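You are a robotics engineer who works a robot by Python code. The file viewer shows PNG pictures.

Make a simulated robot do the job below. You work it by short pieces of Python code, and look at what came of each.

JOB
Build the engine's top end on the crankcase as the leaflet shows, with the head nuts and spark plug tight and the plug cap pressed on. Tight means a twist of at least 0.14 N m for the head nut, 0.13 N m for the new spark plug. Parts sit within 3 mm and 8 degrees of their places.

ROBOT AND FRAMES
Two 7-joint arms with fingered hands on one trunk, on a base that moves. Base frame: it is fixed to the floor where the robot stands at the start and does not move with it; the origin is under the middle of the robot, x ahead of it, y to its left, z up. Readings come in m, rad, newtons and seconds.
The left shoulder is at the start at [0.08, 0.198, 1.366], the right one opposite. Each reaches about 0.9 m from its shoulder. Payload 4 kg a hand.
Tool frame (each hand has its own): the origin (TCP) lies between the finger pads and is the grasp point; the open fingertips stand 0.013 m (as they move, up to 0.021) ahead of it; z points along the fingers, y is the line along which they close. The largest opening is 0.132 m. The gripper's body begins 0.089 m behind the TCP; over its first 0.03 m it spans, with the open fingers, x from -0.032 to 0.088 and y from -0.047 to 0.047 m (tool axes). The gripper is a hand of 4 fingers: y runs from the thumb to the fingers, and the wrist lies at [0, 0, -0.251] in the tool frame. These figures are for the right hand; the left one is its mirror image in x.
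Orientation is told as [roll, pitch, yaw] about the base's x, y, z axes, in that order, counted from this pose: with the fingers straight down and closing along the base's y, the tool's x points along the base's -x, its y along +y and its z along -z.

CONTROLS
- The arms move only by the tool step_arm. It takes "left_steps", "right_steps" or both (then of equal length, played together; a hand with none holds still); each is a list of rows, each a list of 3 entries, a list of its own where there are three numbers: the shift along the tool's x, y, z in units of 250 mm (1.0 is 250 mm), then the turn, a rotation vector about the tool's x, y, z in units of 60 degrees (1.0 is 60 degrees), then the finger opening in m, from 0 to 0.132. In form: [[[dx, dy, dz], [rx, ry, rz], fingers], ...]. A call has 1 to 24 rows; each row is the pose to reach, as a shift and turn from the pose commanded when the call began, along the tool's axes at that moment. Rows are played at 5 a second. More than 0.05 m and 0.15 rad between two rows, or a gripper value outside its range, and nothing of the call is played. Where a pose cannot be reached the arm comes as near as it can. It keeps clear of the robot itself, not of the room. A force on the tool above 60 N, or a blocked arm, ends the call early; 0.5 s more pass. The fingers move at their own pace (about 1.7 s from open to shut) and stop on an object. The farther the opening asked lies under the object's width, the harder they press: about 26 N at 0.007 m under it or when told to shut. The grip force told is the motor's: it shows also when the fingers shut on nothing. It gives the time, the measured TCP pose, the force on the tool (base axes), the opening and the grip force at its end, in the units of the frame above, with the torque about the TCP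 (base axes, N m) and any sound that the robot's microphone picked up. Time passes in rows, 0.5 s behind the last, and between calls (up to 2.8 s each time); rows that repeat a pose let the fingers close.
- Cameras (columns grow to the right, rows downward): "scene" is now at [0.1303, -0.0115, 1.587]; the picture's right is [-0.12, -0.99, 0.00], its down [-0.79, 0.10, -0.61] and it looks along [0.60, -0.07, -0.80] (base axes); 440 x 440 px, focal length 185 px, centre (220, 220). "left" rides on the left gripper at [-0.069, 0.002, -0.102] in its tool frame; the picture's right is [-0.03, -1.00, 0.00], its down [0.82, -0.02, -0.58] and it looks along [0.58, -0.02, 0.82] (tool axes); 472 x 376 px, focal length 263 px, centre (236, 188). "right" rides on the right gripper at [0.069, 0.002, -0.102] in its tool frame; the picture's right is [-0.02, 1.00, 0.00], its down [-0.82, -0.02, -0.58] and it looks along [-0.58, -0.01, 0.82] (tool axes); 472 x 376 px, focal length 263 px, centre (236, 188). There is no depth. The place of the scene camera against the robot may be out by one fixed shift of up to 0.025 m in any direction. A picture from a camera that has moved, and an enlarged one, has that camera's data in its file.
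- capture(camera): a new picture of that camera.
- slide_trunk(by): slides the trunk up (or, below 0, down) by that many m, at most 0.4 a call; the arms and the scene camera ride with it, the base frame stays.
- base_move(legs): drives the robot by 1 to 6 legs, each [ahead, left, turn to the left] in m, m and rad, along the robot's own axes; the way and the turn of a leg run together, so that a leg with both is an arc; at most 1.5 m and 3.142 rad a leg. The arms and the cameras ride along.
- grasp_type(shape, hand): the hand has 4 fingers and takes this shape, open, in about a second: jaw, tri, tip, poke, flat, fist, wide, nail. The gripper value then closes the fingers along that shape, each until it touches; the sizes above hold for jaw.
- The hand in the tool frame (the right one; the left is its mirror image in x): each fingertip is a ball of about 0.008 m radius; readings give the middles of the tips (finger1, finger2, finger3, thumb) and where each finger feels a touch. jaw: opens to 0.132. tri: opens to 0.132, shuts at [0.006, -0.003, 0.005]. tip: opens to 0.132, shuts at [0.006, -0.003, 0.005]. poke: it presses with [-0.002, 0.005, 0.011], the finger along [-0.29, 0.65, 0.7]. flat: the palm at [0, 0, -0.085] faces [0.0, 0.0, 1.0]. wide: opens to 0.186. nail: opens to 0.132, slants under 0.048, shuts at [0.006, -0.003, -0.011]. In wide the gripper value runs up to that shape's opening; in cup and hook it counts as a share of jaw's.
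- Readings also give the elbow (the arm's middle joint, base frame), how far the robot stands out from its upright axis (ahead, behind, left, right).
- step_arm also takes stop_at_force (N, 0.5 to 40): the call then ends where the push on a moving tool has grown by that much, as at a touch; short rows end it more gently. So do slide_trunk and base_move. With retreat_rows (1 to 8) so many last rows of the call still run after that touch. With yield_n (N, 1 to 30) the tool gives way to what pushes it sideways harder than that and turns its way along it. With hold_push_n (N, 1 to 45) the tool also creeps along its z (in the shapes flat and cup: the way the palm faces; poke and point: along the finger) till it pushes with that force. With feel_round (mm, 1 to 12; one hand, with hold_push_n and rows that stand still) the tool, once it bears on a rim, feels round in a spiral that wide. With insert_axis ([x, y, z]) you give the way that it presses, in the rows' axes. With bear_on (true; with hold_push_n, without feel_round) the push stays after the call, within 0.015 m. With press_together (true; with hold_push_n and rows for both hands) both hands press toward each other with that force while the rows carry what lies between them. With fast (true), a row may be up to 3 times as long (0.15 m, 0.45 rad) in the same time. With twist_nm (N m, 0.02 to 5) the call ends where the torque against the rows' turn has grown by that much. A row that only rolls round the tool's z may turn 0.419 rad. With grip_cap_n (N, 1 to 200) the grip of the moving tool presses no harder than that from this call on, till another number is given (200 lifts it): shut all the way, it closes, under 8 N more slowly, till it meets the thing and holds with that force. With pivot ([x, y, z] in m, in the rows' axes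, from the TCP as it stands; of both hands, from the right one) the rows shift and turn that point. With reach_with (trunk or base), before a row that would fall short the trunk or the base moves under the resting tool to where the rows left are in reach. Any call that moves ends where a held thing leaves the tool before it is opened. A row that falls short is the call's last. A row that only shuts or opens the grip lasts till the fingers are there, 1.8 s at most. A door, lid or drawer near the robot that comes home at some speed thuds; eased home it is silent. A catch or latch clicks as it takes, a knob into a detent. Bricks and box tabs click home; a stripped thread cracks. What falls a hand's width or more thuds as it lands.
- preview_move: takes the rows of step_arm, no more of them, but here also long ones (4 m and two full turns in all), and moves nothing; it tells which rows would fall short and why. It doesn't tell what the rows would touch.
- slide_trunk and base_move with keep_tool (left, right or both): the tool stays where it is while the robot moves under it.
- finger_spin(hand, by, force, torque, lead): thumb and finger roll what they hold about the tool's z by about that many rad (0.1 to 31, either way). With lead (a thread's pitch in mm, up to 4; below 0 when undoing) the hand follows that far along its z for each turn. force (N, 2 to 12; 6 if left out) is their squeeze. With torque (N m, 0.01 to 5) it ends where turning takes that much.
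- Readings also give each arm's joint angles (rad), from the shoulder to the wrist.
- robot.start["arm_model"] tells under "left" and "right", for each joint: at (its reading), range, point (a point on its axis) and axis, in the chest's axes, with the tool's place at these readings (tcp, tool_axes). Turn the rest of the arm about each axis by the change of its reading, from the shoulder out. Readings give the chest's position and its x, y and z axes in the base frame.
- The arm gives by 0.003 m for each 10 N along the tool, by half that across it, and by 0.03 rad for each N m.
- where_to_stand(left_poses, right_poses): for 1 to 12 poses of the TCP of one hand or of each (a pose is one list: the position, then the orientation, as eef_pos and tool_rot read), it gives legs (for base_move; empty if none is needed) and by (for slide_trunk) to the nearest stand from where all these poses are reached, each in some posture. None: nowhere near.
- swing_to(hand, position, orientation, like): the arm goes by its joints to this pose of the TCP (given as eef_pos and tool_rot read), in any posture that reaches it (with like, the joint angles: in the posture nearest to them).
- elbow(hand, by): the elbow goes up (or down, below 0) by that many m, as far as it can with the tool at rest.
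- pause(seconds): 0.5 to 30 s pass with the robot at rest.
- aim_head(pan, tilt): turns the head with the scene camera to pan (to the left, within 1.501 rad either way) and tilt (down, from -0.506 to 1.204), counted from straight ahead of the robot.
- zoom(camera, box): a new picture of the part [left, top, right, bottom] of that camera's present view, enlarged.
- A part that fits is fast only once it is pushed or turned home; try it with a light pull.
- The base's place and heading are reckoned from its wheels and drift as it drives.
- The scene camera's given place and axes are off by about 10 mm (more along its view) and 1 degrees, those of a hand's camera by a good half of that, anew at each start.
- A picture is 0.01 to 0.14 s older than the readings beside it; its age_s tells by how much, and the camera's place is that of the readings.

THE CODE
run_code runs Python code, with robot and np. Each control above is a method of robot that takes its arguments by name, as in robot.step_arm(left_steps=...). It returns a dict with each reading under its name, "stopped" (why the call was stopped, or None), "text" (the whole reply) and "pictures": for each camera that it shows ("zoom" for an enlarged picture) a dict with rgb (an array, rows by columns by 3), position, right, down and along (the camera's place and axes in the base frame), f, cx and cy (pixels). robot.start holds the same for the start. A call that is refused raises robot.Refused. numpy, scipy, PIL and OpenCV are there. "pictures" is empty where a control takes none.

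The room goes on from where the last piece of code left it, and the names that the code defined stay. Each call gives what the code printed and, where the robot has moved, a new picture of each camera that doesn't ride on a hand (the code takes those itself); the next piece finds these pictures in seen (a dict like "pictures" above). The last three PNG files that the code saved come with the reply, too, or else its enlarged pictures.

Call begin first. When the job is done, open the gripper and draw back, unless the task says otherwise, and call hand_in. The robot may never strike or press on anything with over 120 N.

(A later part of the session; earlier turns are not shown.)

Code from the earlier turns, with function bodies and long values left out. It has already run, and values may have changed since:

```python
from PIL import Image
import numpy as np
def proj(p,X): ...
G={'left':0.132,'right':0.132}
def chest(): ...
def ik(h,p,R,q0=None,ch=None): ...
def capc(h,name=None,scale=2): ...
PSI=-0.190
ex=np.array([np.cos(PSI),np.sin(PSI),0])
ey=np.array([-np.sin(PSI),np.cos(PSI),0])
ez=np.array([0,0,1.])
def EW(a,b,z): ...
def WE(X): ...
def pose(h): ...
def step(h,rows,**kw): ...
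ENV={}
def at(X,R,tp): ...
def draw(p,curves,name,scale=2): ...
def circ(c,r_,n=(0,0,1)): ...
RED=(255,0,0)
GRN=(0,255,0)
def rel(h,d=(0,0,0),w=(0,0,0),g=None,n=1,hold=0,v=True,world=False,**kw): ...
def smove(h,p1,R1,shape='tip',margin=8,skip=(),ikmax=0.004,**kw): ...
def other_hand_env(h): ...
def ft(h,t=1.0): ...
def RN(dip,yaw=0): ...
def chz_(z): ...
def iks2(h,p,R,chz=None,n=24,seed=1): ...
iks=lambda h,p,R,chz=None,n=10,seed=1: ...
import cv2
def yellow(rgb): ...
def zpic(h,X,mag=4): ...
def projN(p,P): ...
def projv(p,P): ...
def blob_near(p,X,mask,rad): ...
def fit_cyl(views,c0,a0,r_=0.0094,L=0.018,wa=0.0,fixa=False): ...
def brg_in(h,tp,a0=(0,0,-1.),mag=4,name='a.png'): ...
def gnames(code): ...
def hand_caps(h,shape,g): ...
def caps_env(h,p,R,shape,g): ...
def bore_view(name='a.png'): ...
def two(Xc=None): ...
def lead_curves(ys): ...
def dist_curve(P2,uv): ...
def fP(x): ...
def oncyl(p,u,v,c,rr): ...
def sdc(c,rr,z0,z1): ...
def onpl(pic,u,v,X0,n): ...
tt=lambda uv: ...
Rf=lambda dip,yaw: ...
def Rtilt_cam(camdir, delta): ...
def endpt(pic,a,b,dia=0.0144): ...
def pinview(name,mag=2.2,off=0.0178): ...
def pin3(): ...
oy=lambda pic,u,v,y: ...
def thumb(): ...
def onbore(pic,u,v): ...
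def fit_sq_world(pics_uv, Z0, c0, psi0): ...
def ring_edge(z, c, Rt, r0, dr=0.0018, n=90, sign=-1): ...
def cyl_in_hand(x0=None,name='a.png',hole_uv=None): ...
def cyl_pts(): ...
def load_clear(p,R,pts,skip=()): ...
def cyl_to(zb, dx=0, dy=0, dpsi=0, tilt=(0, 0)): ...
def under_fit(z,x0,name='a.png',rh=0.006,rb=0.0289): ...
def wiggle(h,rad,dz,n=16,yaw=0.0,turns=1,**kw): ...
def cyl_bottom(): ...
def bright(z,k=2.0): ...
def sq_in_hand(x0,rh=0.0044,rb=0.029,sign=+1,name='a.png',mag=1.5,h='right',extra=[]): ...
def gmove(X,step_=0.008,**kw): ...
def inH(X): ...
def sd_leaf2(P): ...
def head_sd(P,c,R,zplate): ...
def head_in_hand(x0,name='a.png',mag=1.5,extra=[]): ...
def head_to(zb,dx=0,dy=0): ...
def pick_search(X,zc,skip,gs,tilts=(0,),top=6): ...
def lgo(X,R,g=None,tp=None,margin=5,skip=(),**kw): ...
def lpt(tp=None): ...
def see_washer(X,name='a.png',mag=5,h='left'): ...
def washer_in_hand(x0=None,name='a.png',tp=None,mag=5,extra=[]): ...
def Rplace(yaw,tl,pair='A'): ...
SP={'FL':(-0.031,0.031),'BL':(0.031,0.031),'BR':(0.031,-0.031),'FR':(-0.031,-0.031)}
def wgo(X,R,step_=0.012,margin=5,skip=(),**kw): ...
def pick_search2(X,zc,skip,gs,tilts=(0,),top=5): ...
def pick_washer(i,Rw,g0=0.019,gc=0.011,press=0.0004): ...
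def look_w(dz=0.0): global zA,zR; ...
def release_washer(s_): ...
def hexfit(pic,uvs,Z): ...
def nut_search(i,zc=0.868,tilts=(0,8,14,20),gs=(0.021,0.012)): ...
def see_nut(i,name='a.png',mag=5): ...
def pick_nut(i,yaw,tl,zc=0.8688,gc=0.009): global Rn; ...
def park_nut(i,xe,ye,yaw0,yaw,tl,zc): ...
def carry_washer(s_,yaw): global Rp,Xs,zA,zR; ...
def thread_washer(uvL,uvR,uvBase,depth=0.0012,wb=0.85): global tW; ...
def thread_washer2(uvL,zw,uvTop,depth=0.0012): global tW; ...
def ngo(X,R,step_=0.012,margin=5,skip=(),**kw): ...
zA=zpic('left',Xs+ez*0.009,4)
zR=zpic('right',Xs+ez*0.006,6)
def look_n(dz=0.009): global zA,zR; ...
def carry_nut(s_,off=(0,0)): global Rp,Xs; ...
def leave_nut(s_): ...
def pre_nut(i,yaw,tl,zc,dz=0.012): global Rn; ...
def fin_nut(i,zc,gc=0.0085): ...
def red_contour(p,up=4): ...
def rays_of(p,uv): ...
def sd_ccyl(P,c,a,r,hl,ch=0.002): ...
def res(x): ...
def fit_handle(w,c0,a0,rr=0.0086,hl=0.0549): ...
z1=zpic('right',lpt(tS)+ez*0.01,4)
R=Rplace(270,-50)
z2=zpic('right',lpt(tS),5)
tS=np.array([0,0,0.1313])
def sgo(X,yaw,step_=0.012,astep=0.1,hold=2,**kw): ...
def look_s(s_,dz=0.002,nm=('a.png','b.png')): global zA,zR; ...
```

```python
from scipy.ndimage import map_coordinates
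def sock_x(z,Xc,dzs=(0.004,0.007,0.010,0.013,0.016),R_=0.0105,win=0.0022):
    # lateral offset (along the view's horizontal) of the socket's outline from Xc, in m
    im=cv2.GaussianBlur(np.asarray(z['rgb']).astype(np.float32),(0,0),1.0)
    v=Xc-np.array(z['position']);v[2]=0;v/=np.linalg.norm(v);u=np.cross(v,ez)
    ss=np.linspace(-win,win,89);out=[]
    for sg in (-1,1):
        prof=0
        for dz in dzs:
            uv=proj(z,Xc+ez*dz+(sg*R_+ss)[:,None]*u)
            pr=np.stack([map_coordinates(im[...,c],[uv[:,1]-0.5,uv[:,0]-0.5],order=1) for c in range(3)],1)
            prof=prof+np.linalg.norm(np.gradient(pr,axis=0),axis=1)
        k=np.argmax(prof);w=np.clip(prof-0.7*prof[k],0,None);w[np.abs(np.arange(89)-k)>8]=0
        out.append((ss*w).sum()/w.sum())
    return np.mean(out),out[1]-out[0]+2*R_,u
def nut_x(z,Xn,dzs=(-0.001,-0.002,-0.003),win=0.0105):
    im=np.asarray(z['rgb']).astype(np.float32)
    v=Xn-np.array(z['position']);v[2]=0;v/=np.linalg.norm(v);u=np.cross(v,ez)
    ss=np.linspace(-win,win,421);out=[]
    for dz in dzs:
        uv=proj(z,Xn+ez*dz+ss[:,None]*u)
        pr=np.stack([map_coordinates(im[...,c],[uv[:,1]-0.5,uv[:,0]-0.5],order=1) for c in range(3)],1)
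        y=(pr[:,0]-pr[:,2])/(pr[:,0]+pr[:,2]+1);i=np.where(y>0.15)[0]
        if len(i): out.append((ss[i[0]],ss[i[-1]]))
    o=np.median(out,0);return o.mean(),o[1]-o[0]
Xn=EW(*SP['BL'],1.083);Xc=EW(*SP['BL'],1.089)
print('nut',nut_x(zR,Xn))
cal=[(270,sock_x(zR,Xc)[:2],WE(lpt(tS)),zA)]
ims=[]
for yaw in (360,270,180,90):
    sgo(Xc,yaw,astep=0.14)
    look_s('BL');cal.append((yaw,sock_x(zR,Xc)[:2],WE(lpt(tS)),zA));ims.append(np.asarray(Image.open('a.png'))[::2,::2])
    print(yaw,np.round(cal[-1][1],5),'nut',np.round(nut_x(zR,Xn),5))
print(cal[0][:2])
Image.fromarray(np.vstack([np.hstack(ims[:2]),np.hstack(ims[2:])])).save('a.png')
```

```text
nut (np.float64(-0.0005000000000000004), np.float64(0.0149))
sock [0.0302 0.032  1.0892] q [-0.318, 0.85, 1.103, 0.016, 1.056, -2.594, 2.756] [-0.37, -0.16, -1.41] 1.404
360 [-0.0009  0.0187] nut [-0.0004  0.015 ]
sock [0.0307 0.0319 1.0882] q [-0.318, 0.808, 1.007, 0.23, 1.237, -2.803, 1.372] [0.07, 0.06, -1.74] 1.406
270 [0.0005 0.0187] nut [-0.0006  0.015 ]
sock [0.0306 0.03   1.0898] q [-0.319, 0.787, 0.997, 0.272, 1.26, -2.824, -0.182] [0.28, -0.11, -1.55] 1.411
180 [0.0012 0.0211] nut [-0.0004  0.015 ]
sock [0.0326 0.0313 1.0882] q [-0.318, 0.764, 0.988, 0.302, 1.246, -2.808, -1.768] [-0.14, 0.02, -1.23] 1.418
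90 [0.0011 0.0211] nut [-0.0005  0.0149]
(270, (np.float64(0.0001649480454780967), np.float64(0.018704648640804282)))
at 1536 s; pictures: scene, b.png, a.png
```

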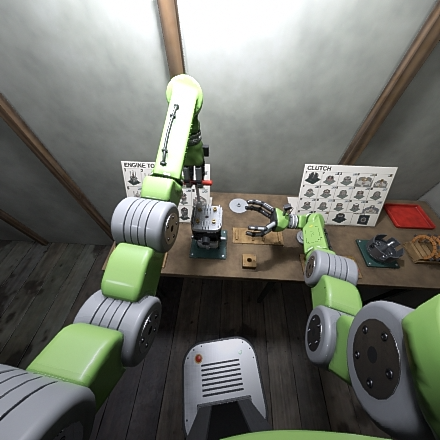

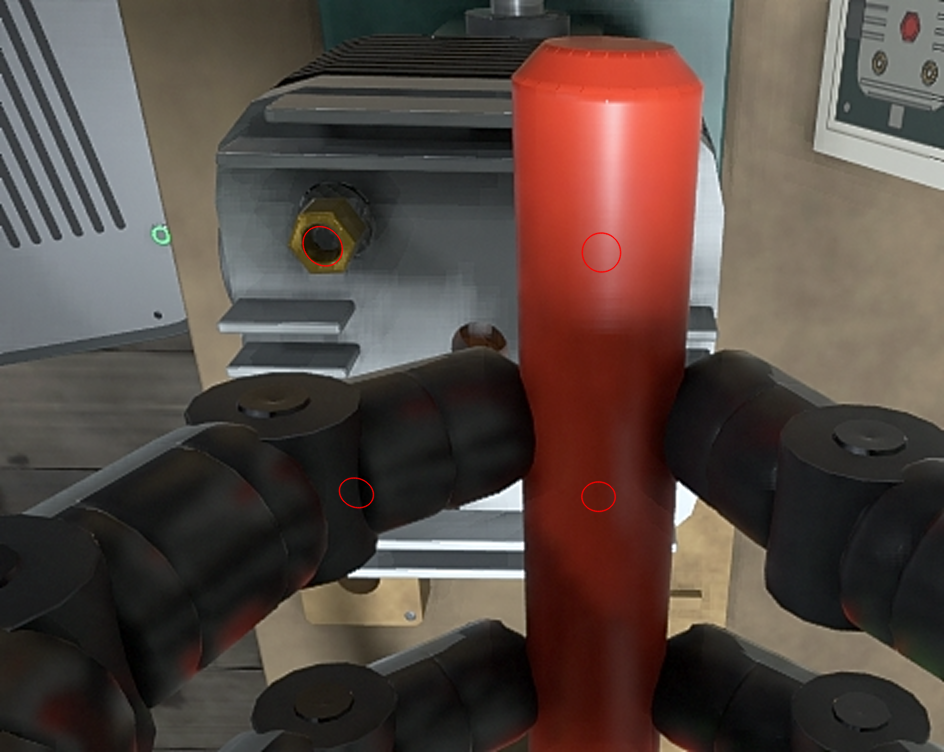

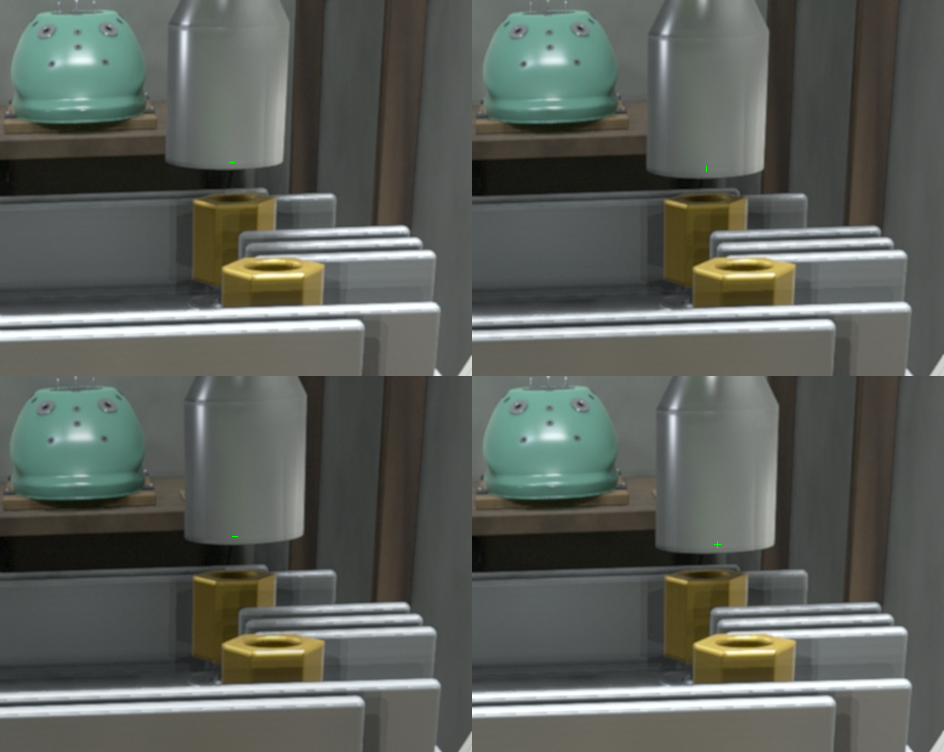

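```python
tS=np.array([0.0015,-0.0005,0.1313])
def sock_xr(z,Xc):
    m,w,u=sock_x(z,Xc);return (m if abs(w-0.021)<0.0006 else m+(w-0.021)/2),w
NP={k:EW(SP[k][0]-0.0003,SP[k][1]-0.0006,1.083) for k in SP}
sgo(NP['BL']+ez*0.006,210,astep=0.14,hold=0)
sgo(NP['BL']+ez*0.006,330,astep=0.14)
sgo(NP['BL']+ez*0.003,330,step_=0.001)
look_s('BL')
print('sock',np.round(sock_xr(zR,EW(*SP['BL'],1.086)),5),'nut',np.round(nut_x(zR,EW(*SP['BL'],1.083)),5))
```

```text
sock [0.0307 0.0309 1.0895] q [-0.321, 0.789, 1.091, 0.12, 1.112, -2.655, 0.202] None 1.413
sock [0.0302 0.0306 1.088 ] q [-0.319, 0.852, 1.098, 0.016, 1.04, -2.573, 2.222] [0.02, 0.01, -1.44] 1.405
sock [0.031  0.0301 1.0866] q [-0.321, 0.846, 1.098, 0.017, 1.037, -2.567, 2.218] [-0.33, 0.14, -1.06] 1.405
sock [0.0003 0.0213] nut [-0.0005  0.0149]
at 1544 s; pictures: scene, a.png, b.png
```

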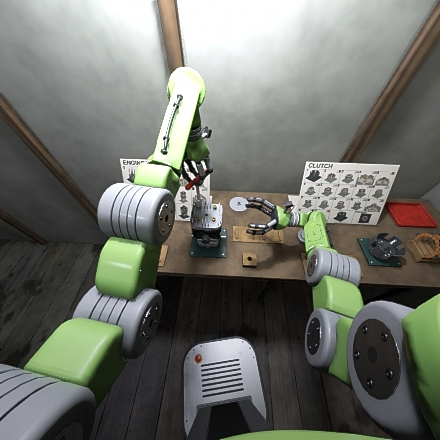

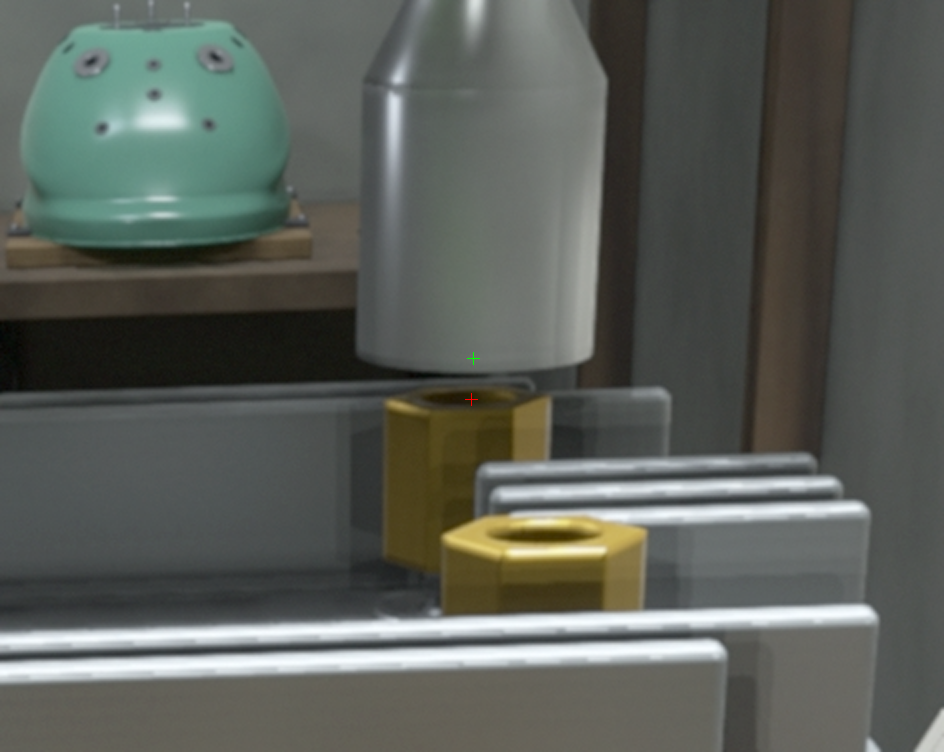

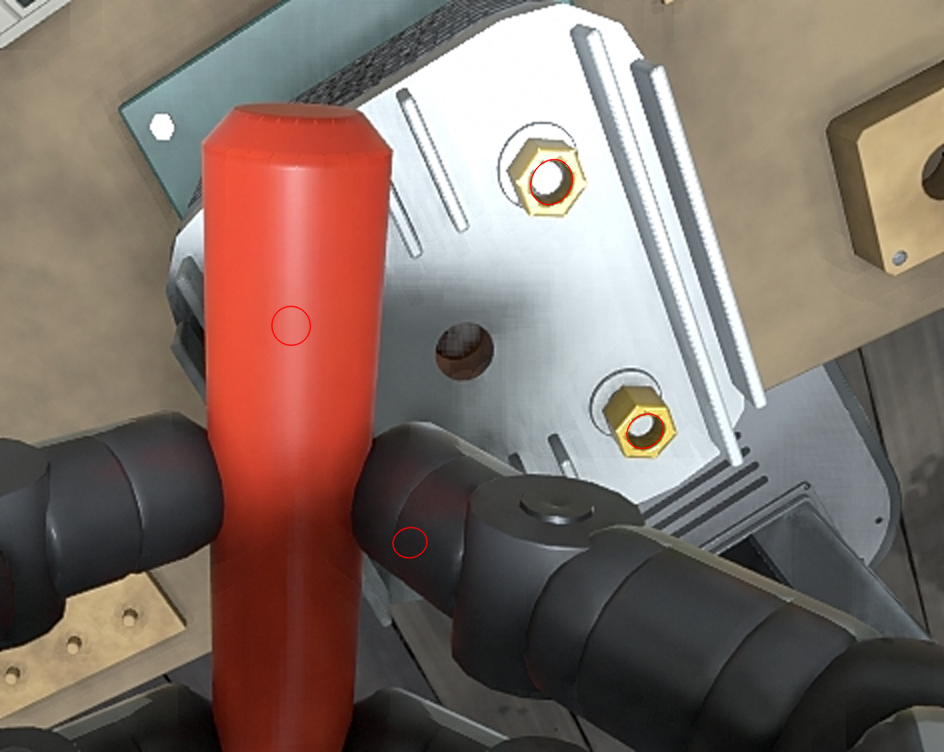

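```python
r=rel('left',-ex*0.0006+ey*0.0006-ez*0.002,n=3,world=True,hold=2,v=False)
look_s('BL',nm=('c.png',))
print('sock',np.round(sock_xr(zR,EW(*SP['BL'],1.0845)),5),WE(lpt(tS)))
r=rel('left',-ez*0.006,n=12,world=True,hold=2,stop_at_force=2.0)
print(WE(lpt(tS)))
look_s('BL')
```

```text
sock [-0.0008  0.0188] [0.0299 0.0307 1.0846]
left est [0.6603 0.0181 1.2098] rpy [ 0.001  0.002 -0.713] F [0.4, -0.5, -1.9] T [-0.03, -0.01, 0.03] w 0.0168 gf 19.8 q [-0.319, 0.817, 1.107, 0.033, 1.025, -2.553, 2.204]
  | left_mean force: [0.03, -0.21, -1.11]
  | left_touch: [[-0.0176, 0.0095, 0.0045], [0.0177, 0.0086, 0.0054], [0.0175, -0.0086, 0.0047], [-0.0176, -0.0086, 0.0049]]
  | right_mean force: [0.02, 0.28, -0.14]
  | stops so far: 3, the hardest at 115 N
[0.0299 0.0307 1.0785]
at 1548 s; pictures: scene, c.png, a.png, b.png
```

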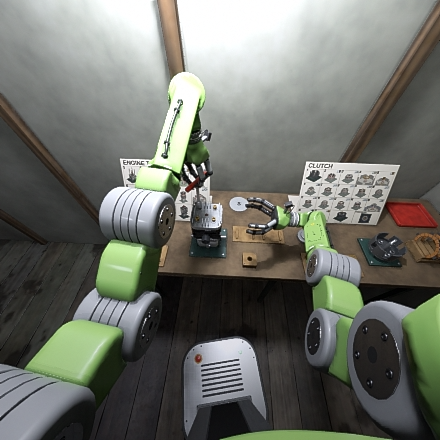

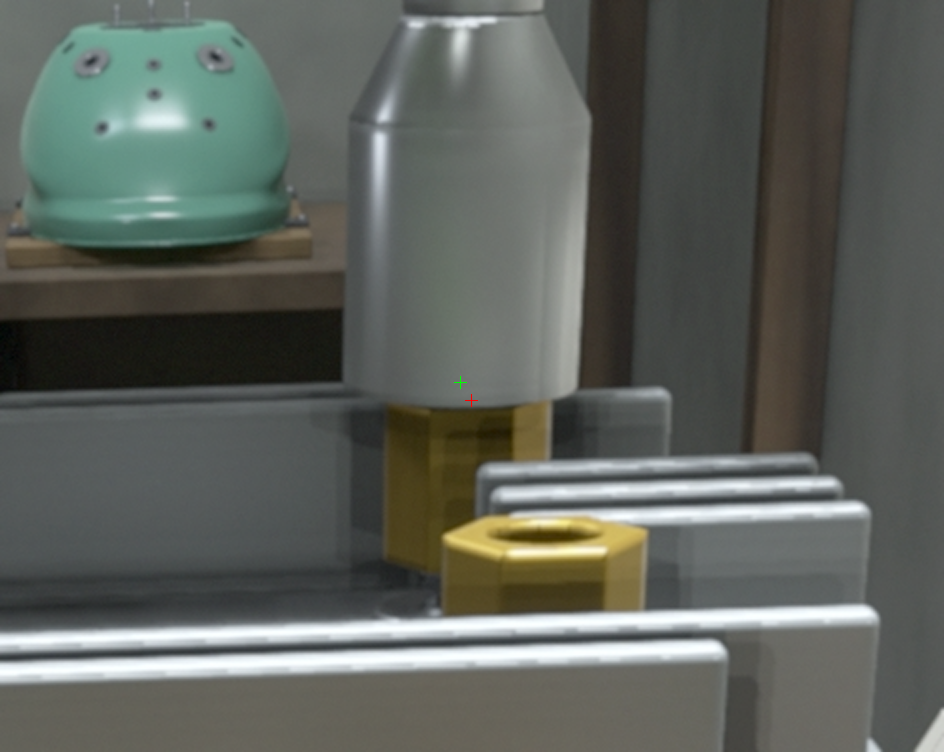

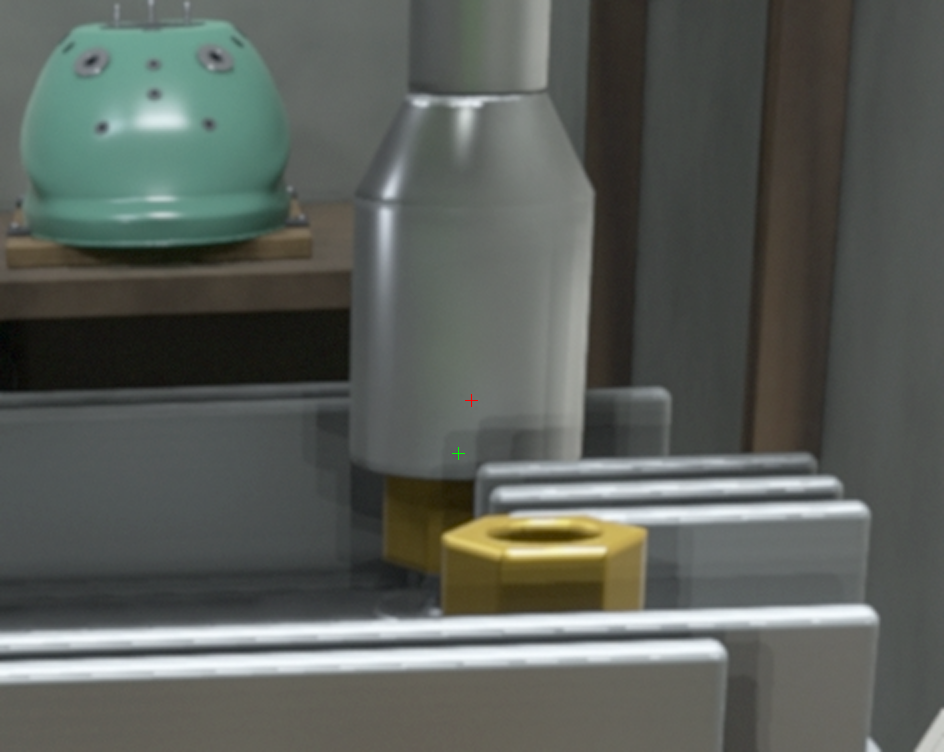

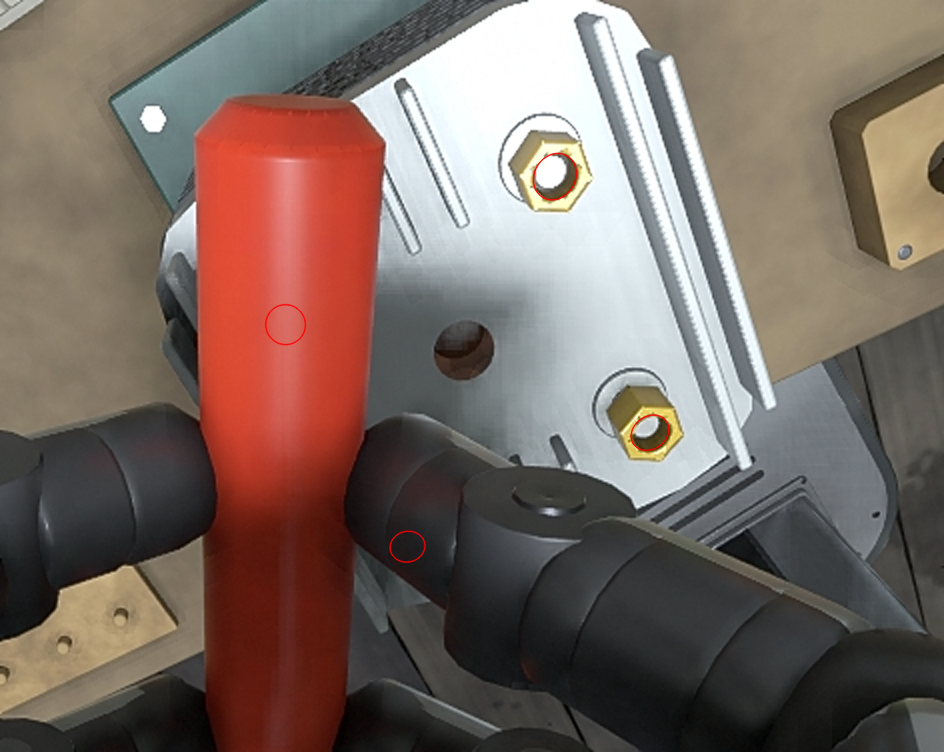

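```python
r=rel('left',-ez*0.008+ex*0.0005,n=16,world=True,hold=2,stop_at_force=2.0)
print(WE(lpt(tS)))
look_s('BL',dz=-0.004,nm=('a.png',))
r=ft('left',1.0)
```

```text
left est [0.6609 0.0182 1.2015] rpy [ 0.001  0.002 -0.713] F [0.4, -0.4, -1.7] T [-0.01, -0.03, -0.02] w 0.0168 gf 19.8 q [-0.319, 0.796, 1.103, 0.049, 1.012, -2.538, 2.192]
  | left_mean force: [0.15, -0.23, -1.42]
  | left_touch: [[-0.0175, 0.0088, 0.0051], [0.019, 0.0092, 0.0044], [0.0186, -0.0088, 0.0056], [-0.0179, -0.0089, 0.0046]]
  | right_mean force: [0.18, 0.23, -0.02]
  | stops so far: 3, the hardest at 115 N
[0.0304 0.0309 1.0702]
F [-0.15  0.11 -1.35] tau [-0.02, 0.01, 0.0] pos [0.0316 0.0308 1.2003] rot [0.001, 0.002, -0.713] w 0.0168 gf 20.5
  tips [[-0.0183, 0.0123, 0.004], [0.0183, 0.0145, 0.0043], [0.0183, -0.0145, 0.0041], [-0.0184, -0.0136, 0.0044]] [('left_touch', [[-0.0175, 0.0091, 0.005], [0.0181, 0.009, 0.0047], [0.0179, -0.009, 0.0046], [-0.0183, -0.0091, 0.0049]])]
at 1553 s; pictures: scene, a.png
```

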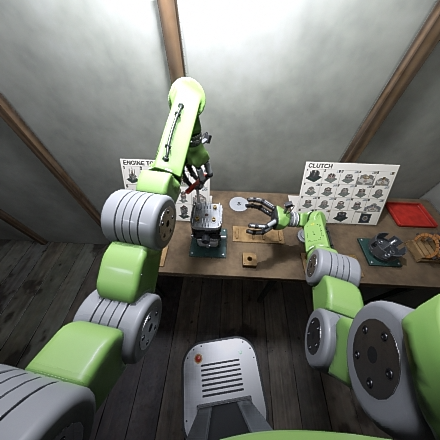

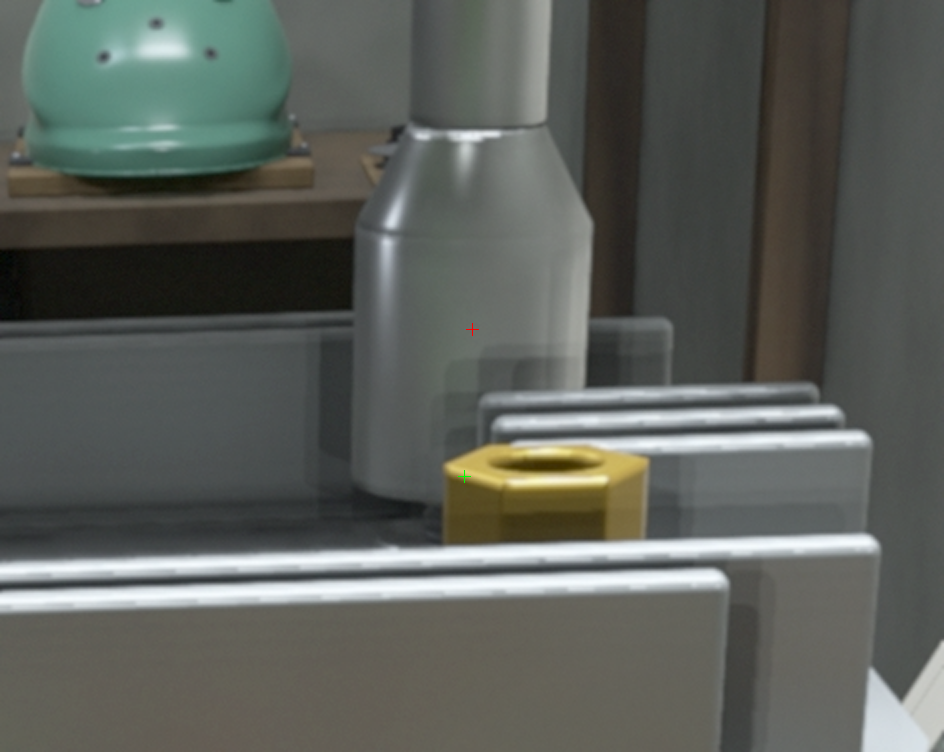

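```python
def yaw_now():
    R=pose('left')[1];return (np.degrees(np.arctan2(R[1,1],R[0,1])-np.pi/2-PSI))%360
def turn(deg,tw=0.12,dz=0.0,per=0.14,hold=2,pv=None):
    pv=[tS[0],tS[1],0.0] if pv is None else list(pv)
    a=np.radians(deg);n=max(1,int(np.ceil(abs(a)/per)))
    rows=[[[0,0,dz*k/n/0.25],[0,0,a*k/n/(np.pi/3)],G['left']] for k in range(1,n+1)];rows+=[rows[-1]]*hold
    kw=dict(pivot=[float(v) for v in pv]);
    if tw: kw['twist_nm']=tw
    r=step('left',rows,**kw)
    print('yaw',round(yaw_now(),1),'sock',np.round(WE(lpt(tS)),4),'T',r['left_wrist_torque'],'F',r.get('left_mean force',r['left_force']),'q7',r['left_joint angles'][6],'w',r['left_gripper_width'],r['stopped'] or '',[l for l in r['text'].split('\n') if 'sound' in l or 'heard' in l or 'reach' in l])
    return r
r=rel('left',ez*0.0015+ex*0.0002,n=3,world=True,hold=1,v=False)
for k in range(5):
    r=turn(60)
    if r['stopped']: break
look_s('BL',dz=-0.004,nm=('a.png',))
```

```text
yaw 269.9 sock [0.0304 0.0305 1.0719] T [0.02, -0.01, 0.01] F [-0.07, 0.63, -1.27] q7 1.288 w 0.0167  []
yaw 209.8 sock [0.0313 0.0302 1.0721] T [0.0, 0.03, 0.02] F [0.29, 0.4, -1.65] q7 0.307 w 0.0167  []
yaw 149.9 sock [0.0305 0.0305 1.071 ] T [0.01, 0.03, 0.02] F [0.09, -0.01, -1.01] q7 -0.749 w 0.0168  []
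yaw 89.9 sock [0.0305 0.0297 1.0718] T [0.07, 0.01, 0.01] F [0.32, 0.2, -1.07] q7 -1.836 w 0.0162  []
yaw 30.1 sock [0.0302 0.0307 1.0714] T [0.02, -0.04, 0.01] F [0.29, 0.25, -0.92] q7 -2.793 w 0.0162  []
at 1564 s; pictures: scene, a.png
```

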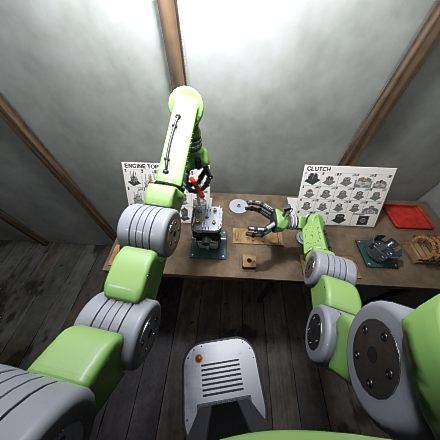

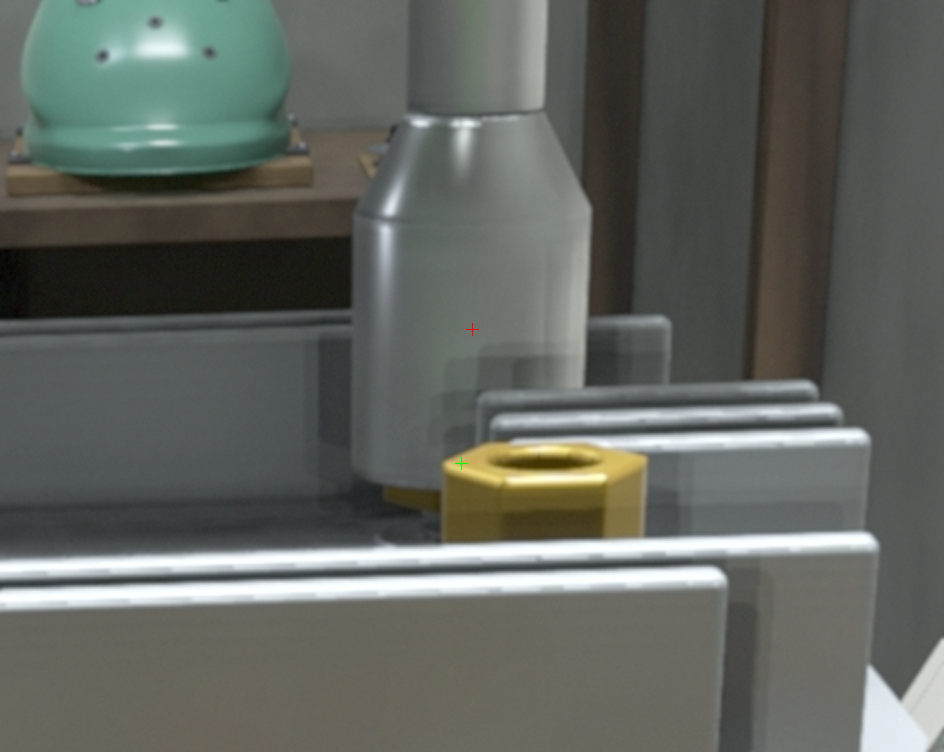

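```python
r=rel('left',ez*0.017,n=8,world=True,hold=1,stop_at_force=5)
look_s('BL',nm=('c.png',))
NP['BL']=EW(0.0305,0.0306,1.082)
sgo(NP['BL']+ez*0.006,180,astep=0.145,hold=0)
sgo(NP['BL']+ez*0.006,330,astep=0.145)
sgo(NP['BL']+ez*0.0025,330,step_=0.001)
look_s('BL')
print('sock',np.round(sock_xr(zR,EW(*SP['BL'],1.0845)),5),'nut',np.round(nut_x(zR,EW(*SP['BL'],1.081)),5))
```

```text
left est [0.6611 0.0194 1.2194] rpy [-0.001  0.001  0.337] F [0.8, 0.3, -1.4] T [-0.02, 0.0, 0.05] w 0.0162 gf 19.8 q [-0.318, 0.766, 0.951, 0.34, 1.281, -2.845, -2.773]
  | left_touch: [[-0.0186, 0.0096, 0.0046], [0.0179, 0.0091, 0.0053], [0.0182, -0.009, 0.0048], [-0.0185, -0.0087, 0.0048]]
  | stops so far: 3, the hardest at 115 N
sock [0.03   0.032  1.0896] q [-0.319, 0.787, 1.075, 0.147, 1.129, -2.677, -0.309] None 1.413
sock [0.0313 0.0291 1.0873] q [-0.321, 0.845, 1.103, 0.016, 1.033, -2.56, 2.215] [0.16, -0.06, -1.19] 1.405
sock [0.0301 0.0303 1.0843] q [-0.318, 0.829, 1.115, 0.019, 1.031, -2.559, 2.208] [-0.12, -0.02, -1.56] 1.405
sock [-0.0002  0.0188] nut [-0.0006  0.0149]
at 1576 s; pictures: scene, c.png, a.png, b.png
```

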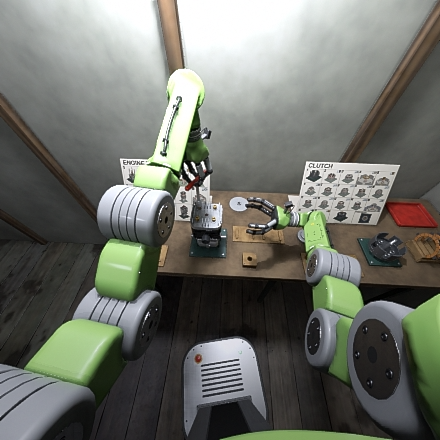

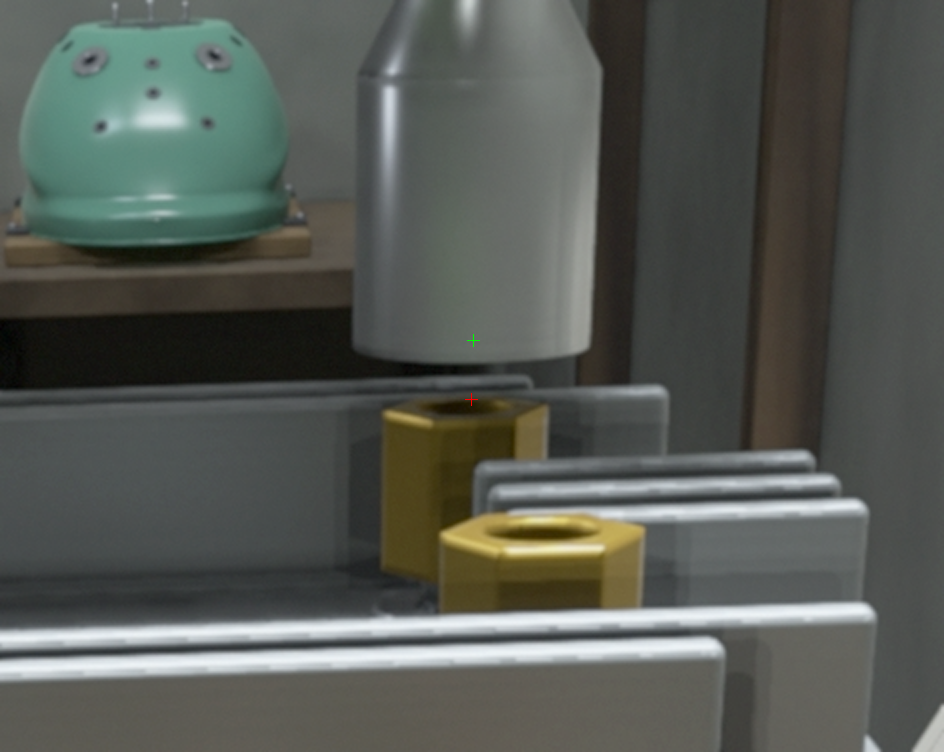

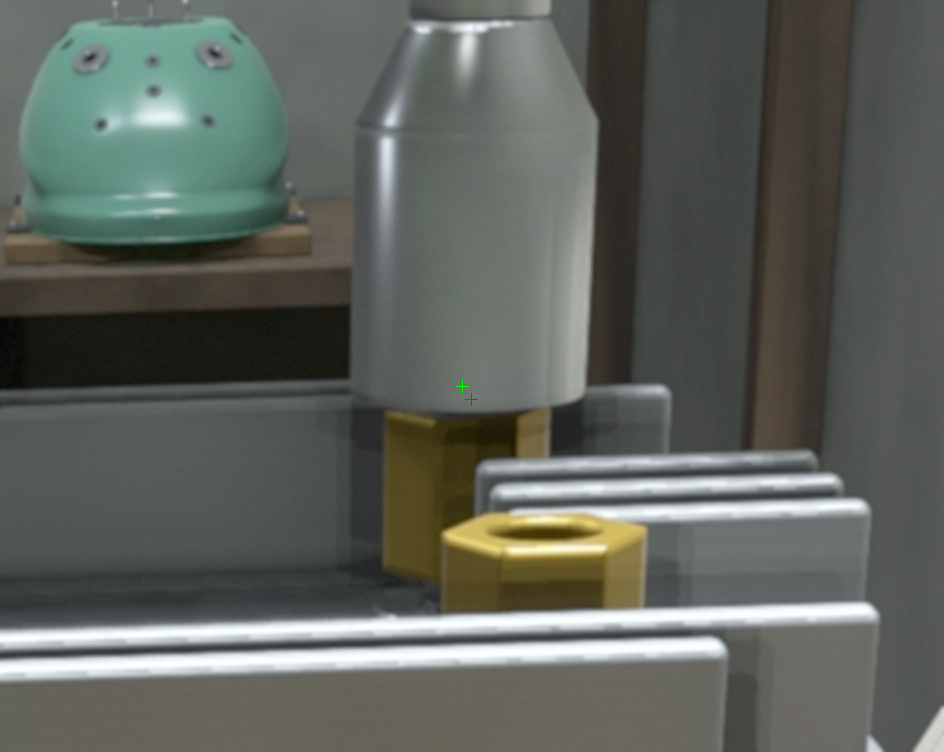

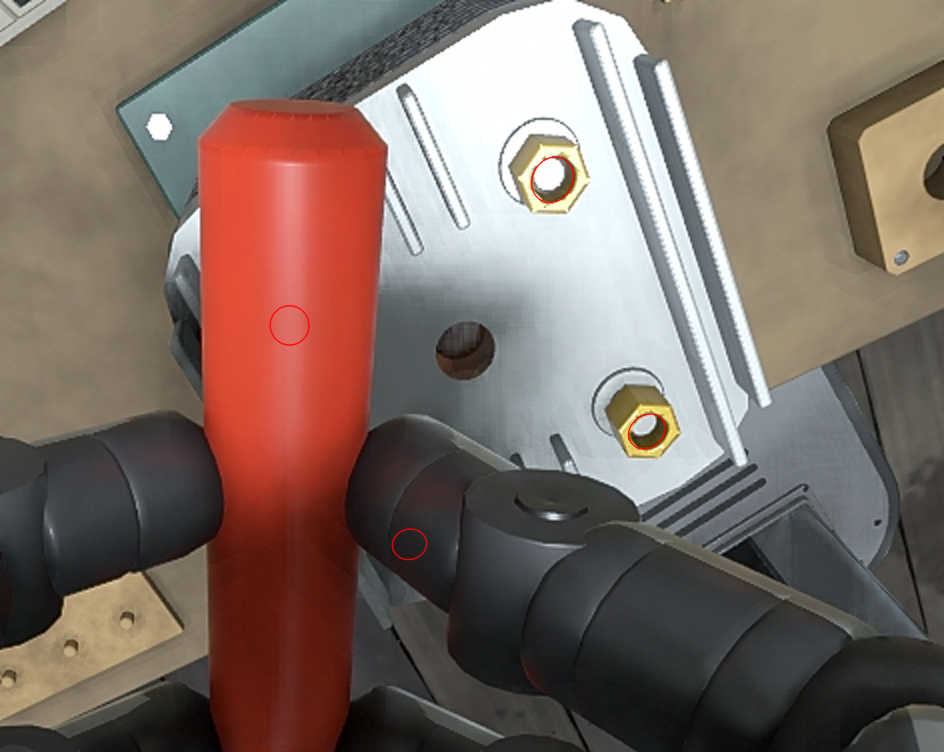

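```python
def engage(zt=1.072):
    dz=WE(lpt(tS))[2]-zt
    r=rel('left',-ez*dz,n=min(20,max(3,int(dz/0.0007))),world=True,hold=2,stop_at_force=2.5,v=False)
    z=WE(lpt(tS));print('engage',np.round(z,4),r.get('left_mean force',r['left_force']),r['stopped'] or '')
    return not r['stopped']
def stroke(total=300,tw=0.12):
    done=0
    while done<total:
        d=min(60,total-done);r=turn(d,tw);done+=d
        if r['stopped']: return False
    return True
def rewind(s_,yaw=330,ztop=1.082):
    r=rel('left',ez*(ztop+0.006-lpt(tS)[2]),n=8,world=True,hold=1,stop_at_force=5,v=False)
    if r['stopped']: raise RuntimeError(r['stopped'])
    X=NP[s_].copy();X[2]=ztop;y0=yaw_now()
    if yaw-y0>150: sgo(X+ez*0.006,(yaw+y0)/2,astep=0.145,hold=0)
    sgo(X+ez*0.006,yaw,astep=0.145)
    sgo(X+ez*0.003,yaw,step_=0.001)
if engage():
    free=stroke()
    if free: rewind('BL',ztop=1.081)
look_s('BL',nm=('a.png',))
print('sock',np.round(sock_xr(zR,EW(*SP['BL'],1.0845)),5),'nut',np.round(nut_x(zR,EW(*SP['BL'],1.080)),5))
```

```text
engage [0.0307 0.0304 1.0719] [-0.29, 0.12, -0.51] 
yaw 269.8 sock [0.0303 0.031  1.0725] T [0.01, 0.03, 0.02] F [0.09, 0.09, -0.75] q7 1.288 w 0.0162  []
yaw 209.8 sock [0.0308 0.0302 1.0715] T [0.01, -0.06, 0.04] F [0.37, 0.07, -1.12] q7 0.316 w 0.0162  []
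yaw 149.9 sock [0.0308 0.0316 1.071 ] T [0.01, 0.0, 0.01] F [0.31, 0.35, -1.91] q7 -0.75 w 0.0162  []
yaw 89.9 sock [0.031  0.0312 1.0714] T [0.07, -0.06, 0.0] F [0.37, -0.21, -0.75] q7 -1.806 w 0.0162  []
yaw 29.9 sock [0.0305 0.0307 1.0719] T [0.04, -0.05, 0.01] F [0.22, 0.43, -1.97] q7 -2.791 w 0.0159  []
sock [0.0298 0.0313 1.0873] q [-0.321, 0.782, 1.1, 0.119, 1.108, -2.655, -0.332] None 1.411
sock [0.0303 0.0294 1.0873] q [-0.319, 0.846, 1.1, 0.016, 1.038, -2.567, 2.22] [-0.15, -0.08, -1.48] 1.405
sock [0.03   0.0308 1.0839] q [-0.318, 0.834, 1.105, 0.019, 1.035, -2.564, 2.213] [-0.02, 0.13, -1.17] 1.405
sock [-0.001   0.0187] nut [-0.0004  0.0148]
at 1604 s; pictures: scene, a.png
```

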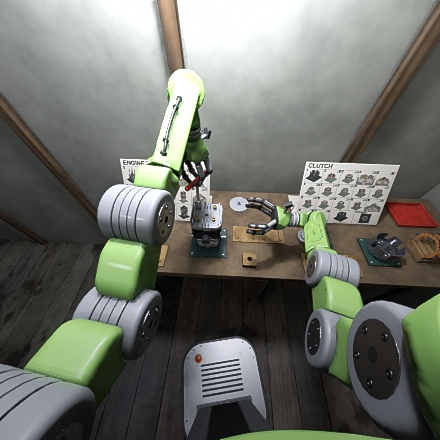

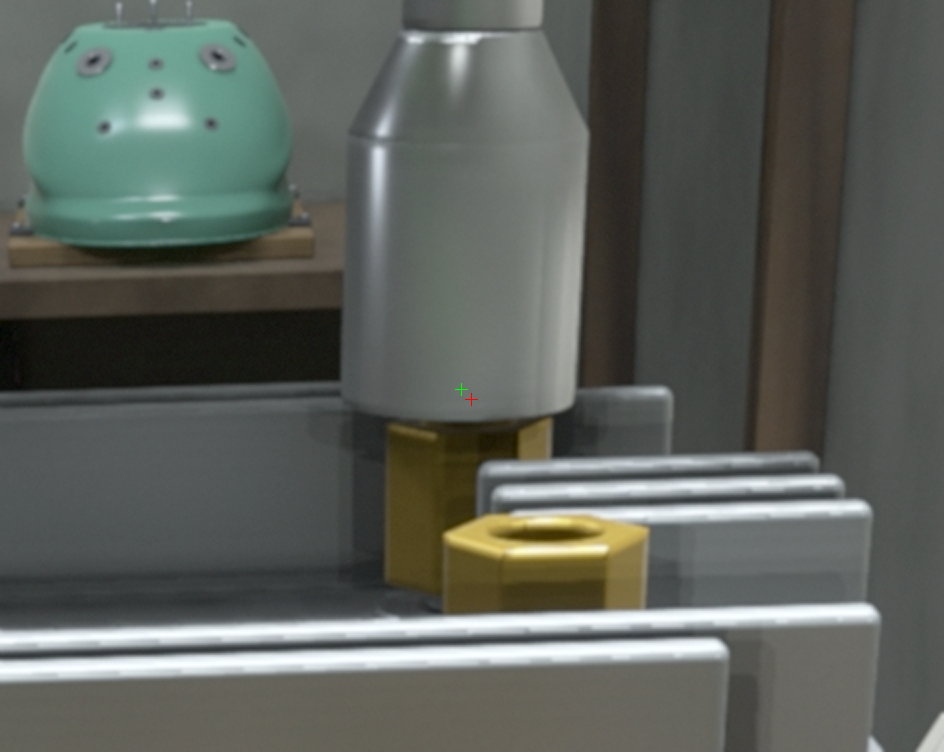

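```python
def hchk():
    w=capc('left');p,R=pose('left');return fit_handle(w,p+R@np.array([0,0,0.005]),np.arctan2(R[1,0],R[0,0]))
x=hchk()
def stroke(total=300,tw=0.12,per=0.14,chunk=60):
    done=0
    while done<total:
        d=min(chunk,total-done);r=turn(d,tw,per=per);done+=d
        if r['stopped']: return False
    return True
r=rel('left',ex*0.0006,n=2,world=True,hold=1,v=False)
if engage(1.0715):
    free=stroke(tw=0.09,per=0.055)
    if free: rewind('BL',ztop=1.080)
look_s('BL',nm=('a.png',))
print('sock',np.round(sock_xr(zR,EW(*SP['BL'],1.0835)),5),'nut',np.round(nut_x(zR,EW(*SP['BL'],1.079)),5))
```

```text
E [0.0322 0.0308 1.209 ] tool [-0.0006  0.0005  0.0064] axis [1.    0.01  0.003] rms 0.12
engage [0.0308 0.0304 1.0718] [-0.05, -0.51, -0.4] 
yaw 270.1 sock [0.0308 0.0302 1.0704] T [-0.01, 0.06, 0.02] F [-0.12, 0.23, -0.72] q7 1.288 w 0.0165  []
yaw 210.1 sock [0.0319 0.0305 1.0706] T [-0.02, 0.18, 0.01] F [-1.41, 0.21, -2.17] q7 0.284 w 0.0165  []
yaw 150.0 sock [0.0318 0.0313 1.0709] T [-0.03, 0.05, 0.03] F [-0.5, 0.09, -1.68] q7 -0.796 w 0.0164  []
yaw 90.1 sock [0.0312 0.0311 1.072 ] T [0.04, -0.03, 0.05] F [0.21, 0.85, -1.92] q7 -1.859 w 0.0165  []
yaw 30.0 sock [0.0318 0.0301 1.0715] T [-0.01, 0.05, -0.02] F [-0.75, 0.01, -0.87] q7 -2.817 w 0.0164  []
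sock [0.0295 0.0299 1.0855] q [-0.318, 0.759, 1.098, 0.12, 1.073, -2.608, -0.372] None 1.422
sock [0.0321 0.0311 1.0869] q [-0.318, 0.82, 1.075, 0.091, 1.075, -2.613, 2.25] [-0.02, -0.12, -1.3] 1.408
sock [0.0297 0.0309 1.0825] q [-0.319, 0.803, 1.07, 0.126, 1.107, -2.651, 2.288] [0.48, -0.05, -1.57] 1.406
sock [-0.0013  0.0187] nut [-0.0037  0.0083]
at 1645 s; pictures: scene, a.png
```

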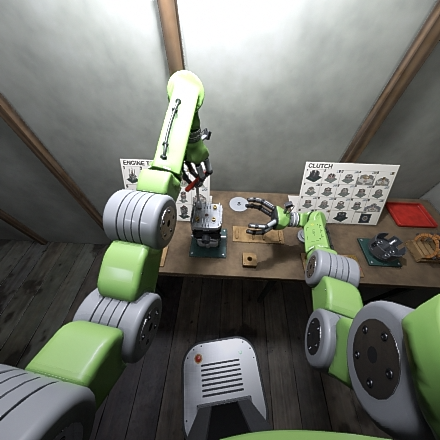

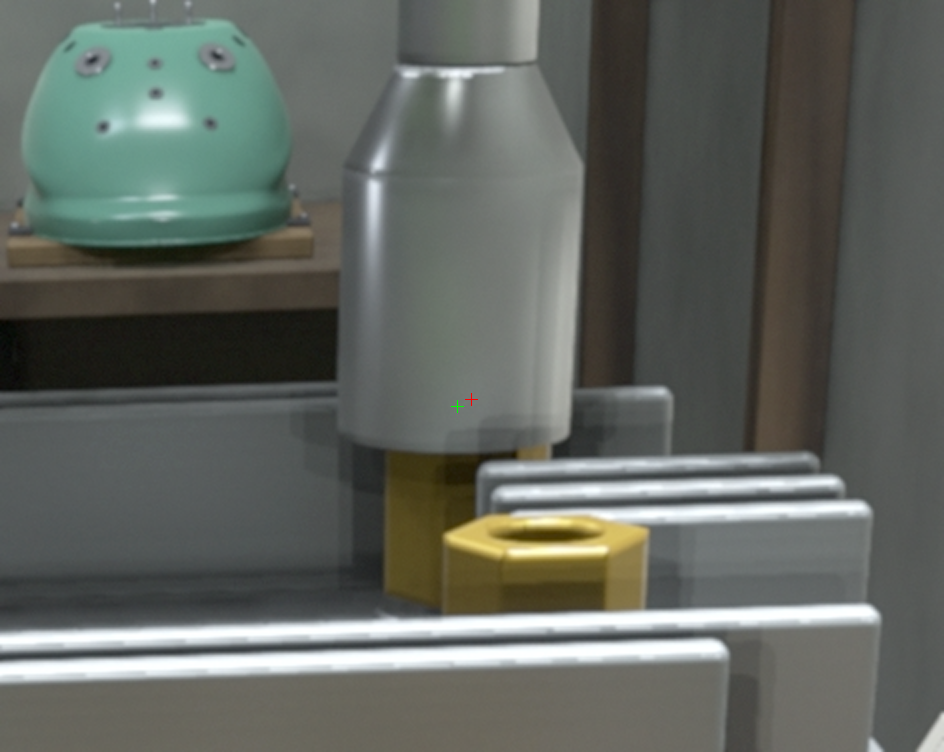

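```python
x=hchk()
r=ft('left',0.5)
capc('left','a.png');
```

```text
E [0.0319 0.0309 1.2069] tool [-0.0006  0.0007  0.0072] axis [1.    0.009 0.002] rms 0.128
F [ 0.05  0.19 -1.32] tau [0.0, -0.02, 0.02] pos [0.0306 0.0309 1.2133] rot [-0.001, 0.001, -0.708] w 0.0162 gf 19.6
  tips [[-0.0182, 0.0129, 0.0041], [0.0177, 0.0132, 0.0042], [0.018, -0.0131, 0.004], [-0.0181, -0.0131, 0.0042]] [('left_touch', [[-0.0186, 0.008, 0.0054], [0.0181, 0.0096, 0.0051], [0.0173, -0.0082, 0.0045], [-0.0185, -0.0087, 0.0051]])]
at 1645 s; pictures: scene, a.png
```

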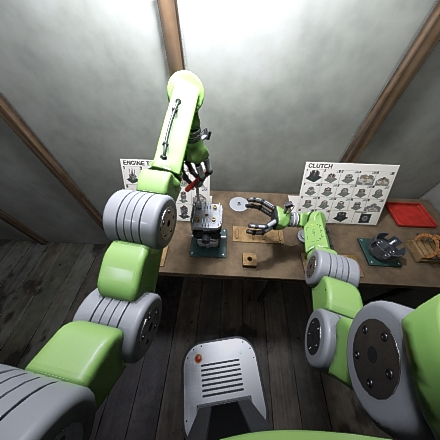

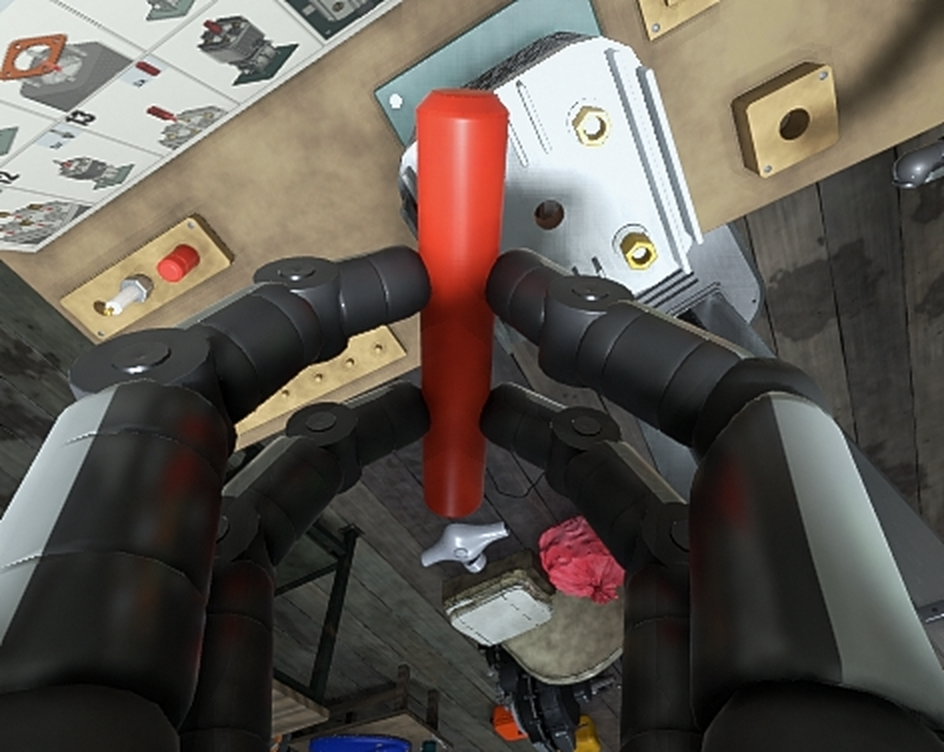

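```python
r=rel('left',ex*0.001+ez*0.0005,n=2,world=True,hold=2,v=False)
look_s('BL',nm=('c.png',))
ok=engage(1.073)
if ok:
    r=rel('left',-ez*0.007,n=14,world=True,hold=2,stop_at_force=2.0)
    print(WE(lpt(tS)))
look_s('BL',dz=-0.004,nm=('a.png',));x=hchk()
```

```text
engage [0.0306 0.0311 1.0732] [-0.18, -0.25, -1.15] 
left est [0.661  0.0186 1.1976] rpy [-0.    -0.001 -0.709] F [-0.5, 0.2, -0.7] T [-0.05, -0.02, 0.03] w 0.0159 gf 19.9 q [-0.316, 0.768, 1.054, 0.164, 1.08, -2.618, 2.26]
  | left_mean force: [0.43, 0.04, -0.71]
  | left_touch: [[-0.0184, 0.008, 0.0053], [0.018, 0.0087, 0.005], [0.0179, -0.0074, 0.005], [-0.0181, -0.0086, 0.005]]
  | right_mean force: [0.39, 0.08, -0.25]
  | stops so far: 3, the hardest at 115 N
[0.0307 0.0311 1.0663]
E [0.0329 0.0312 1.1902] tool [-0.0005  0.0006  0.0076] axis [1.    0.009 0.002] rms 0.115
at 1653 s; pictures: scene, c.png, a.png
```

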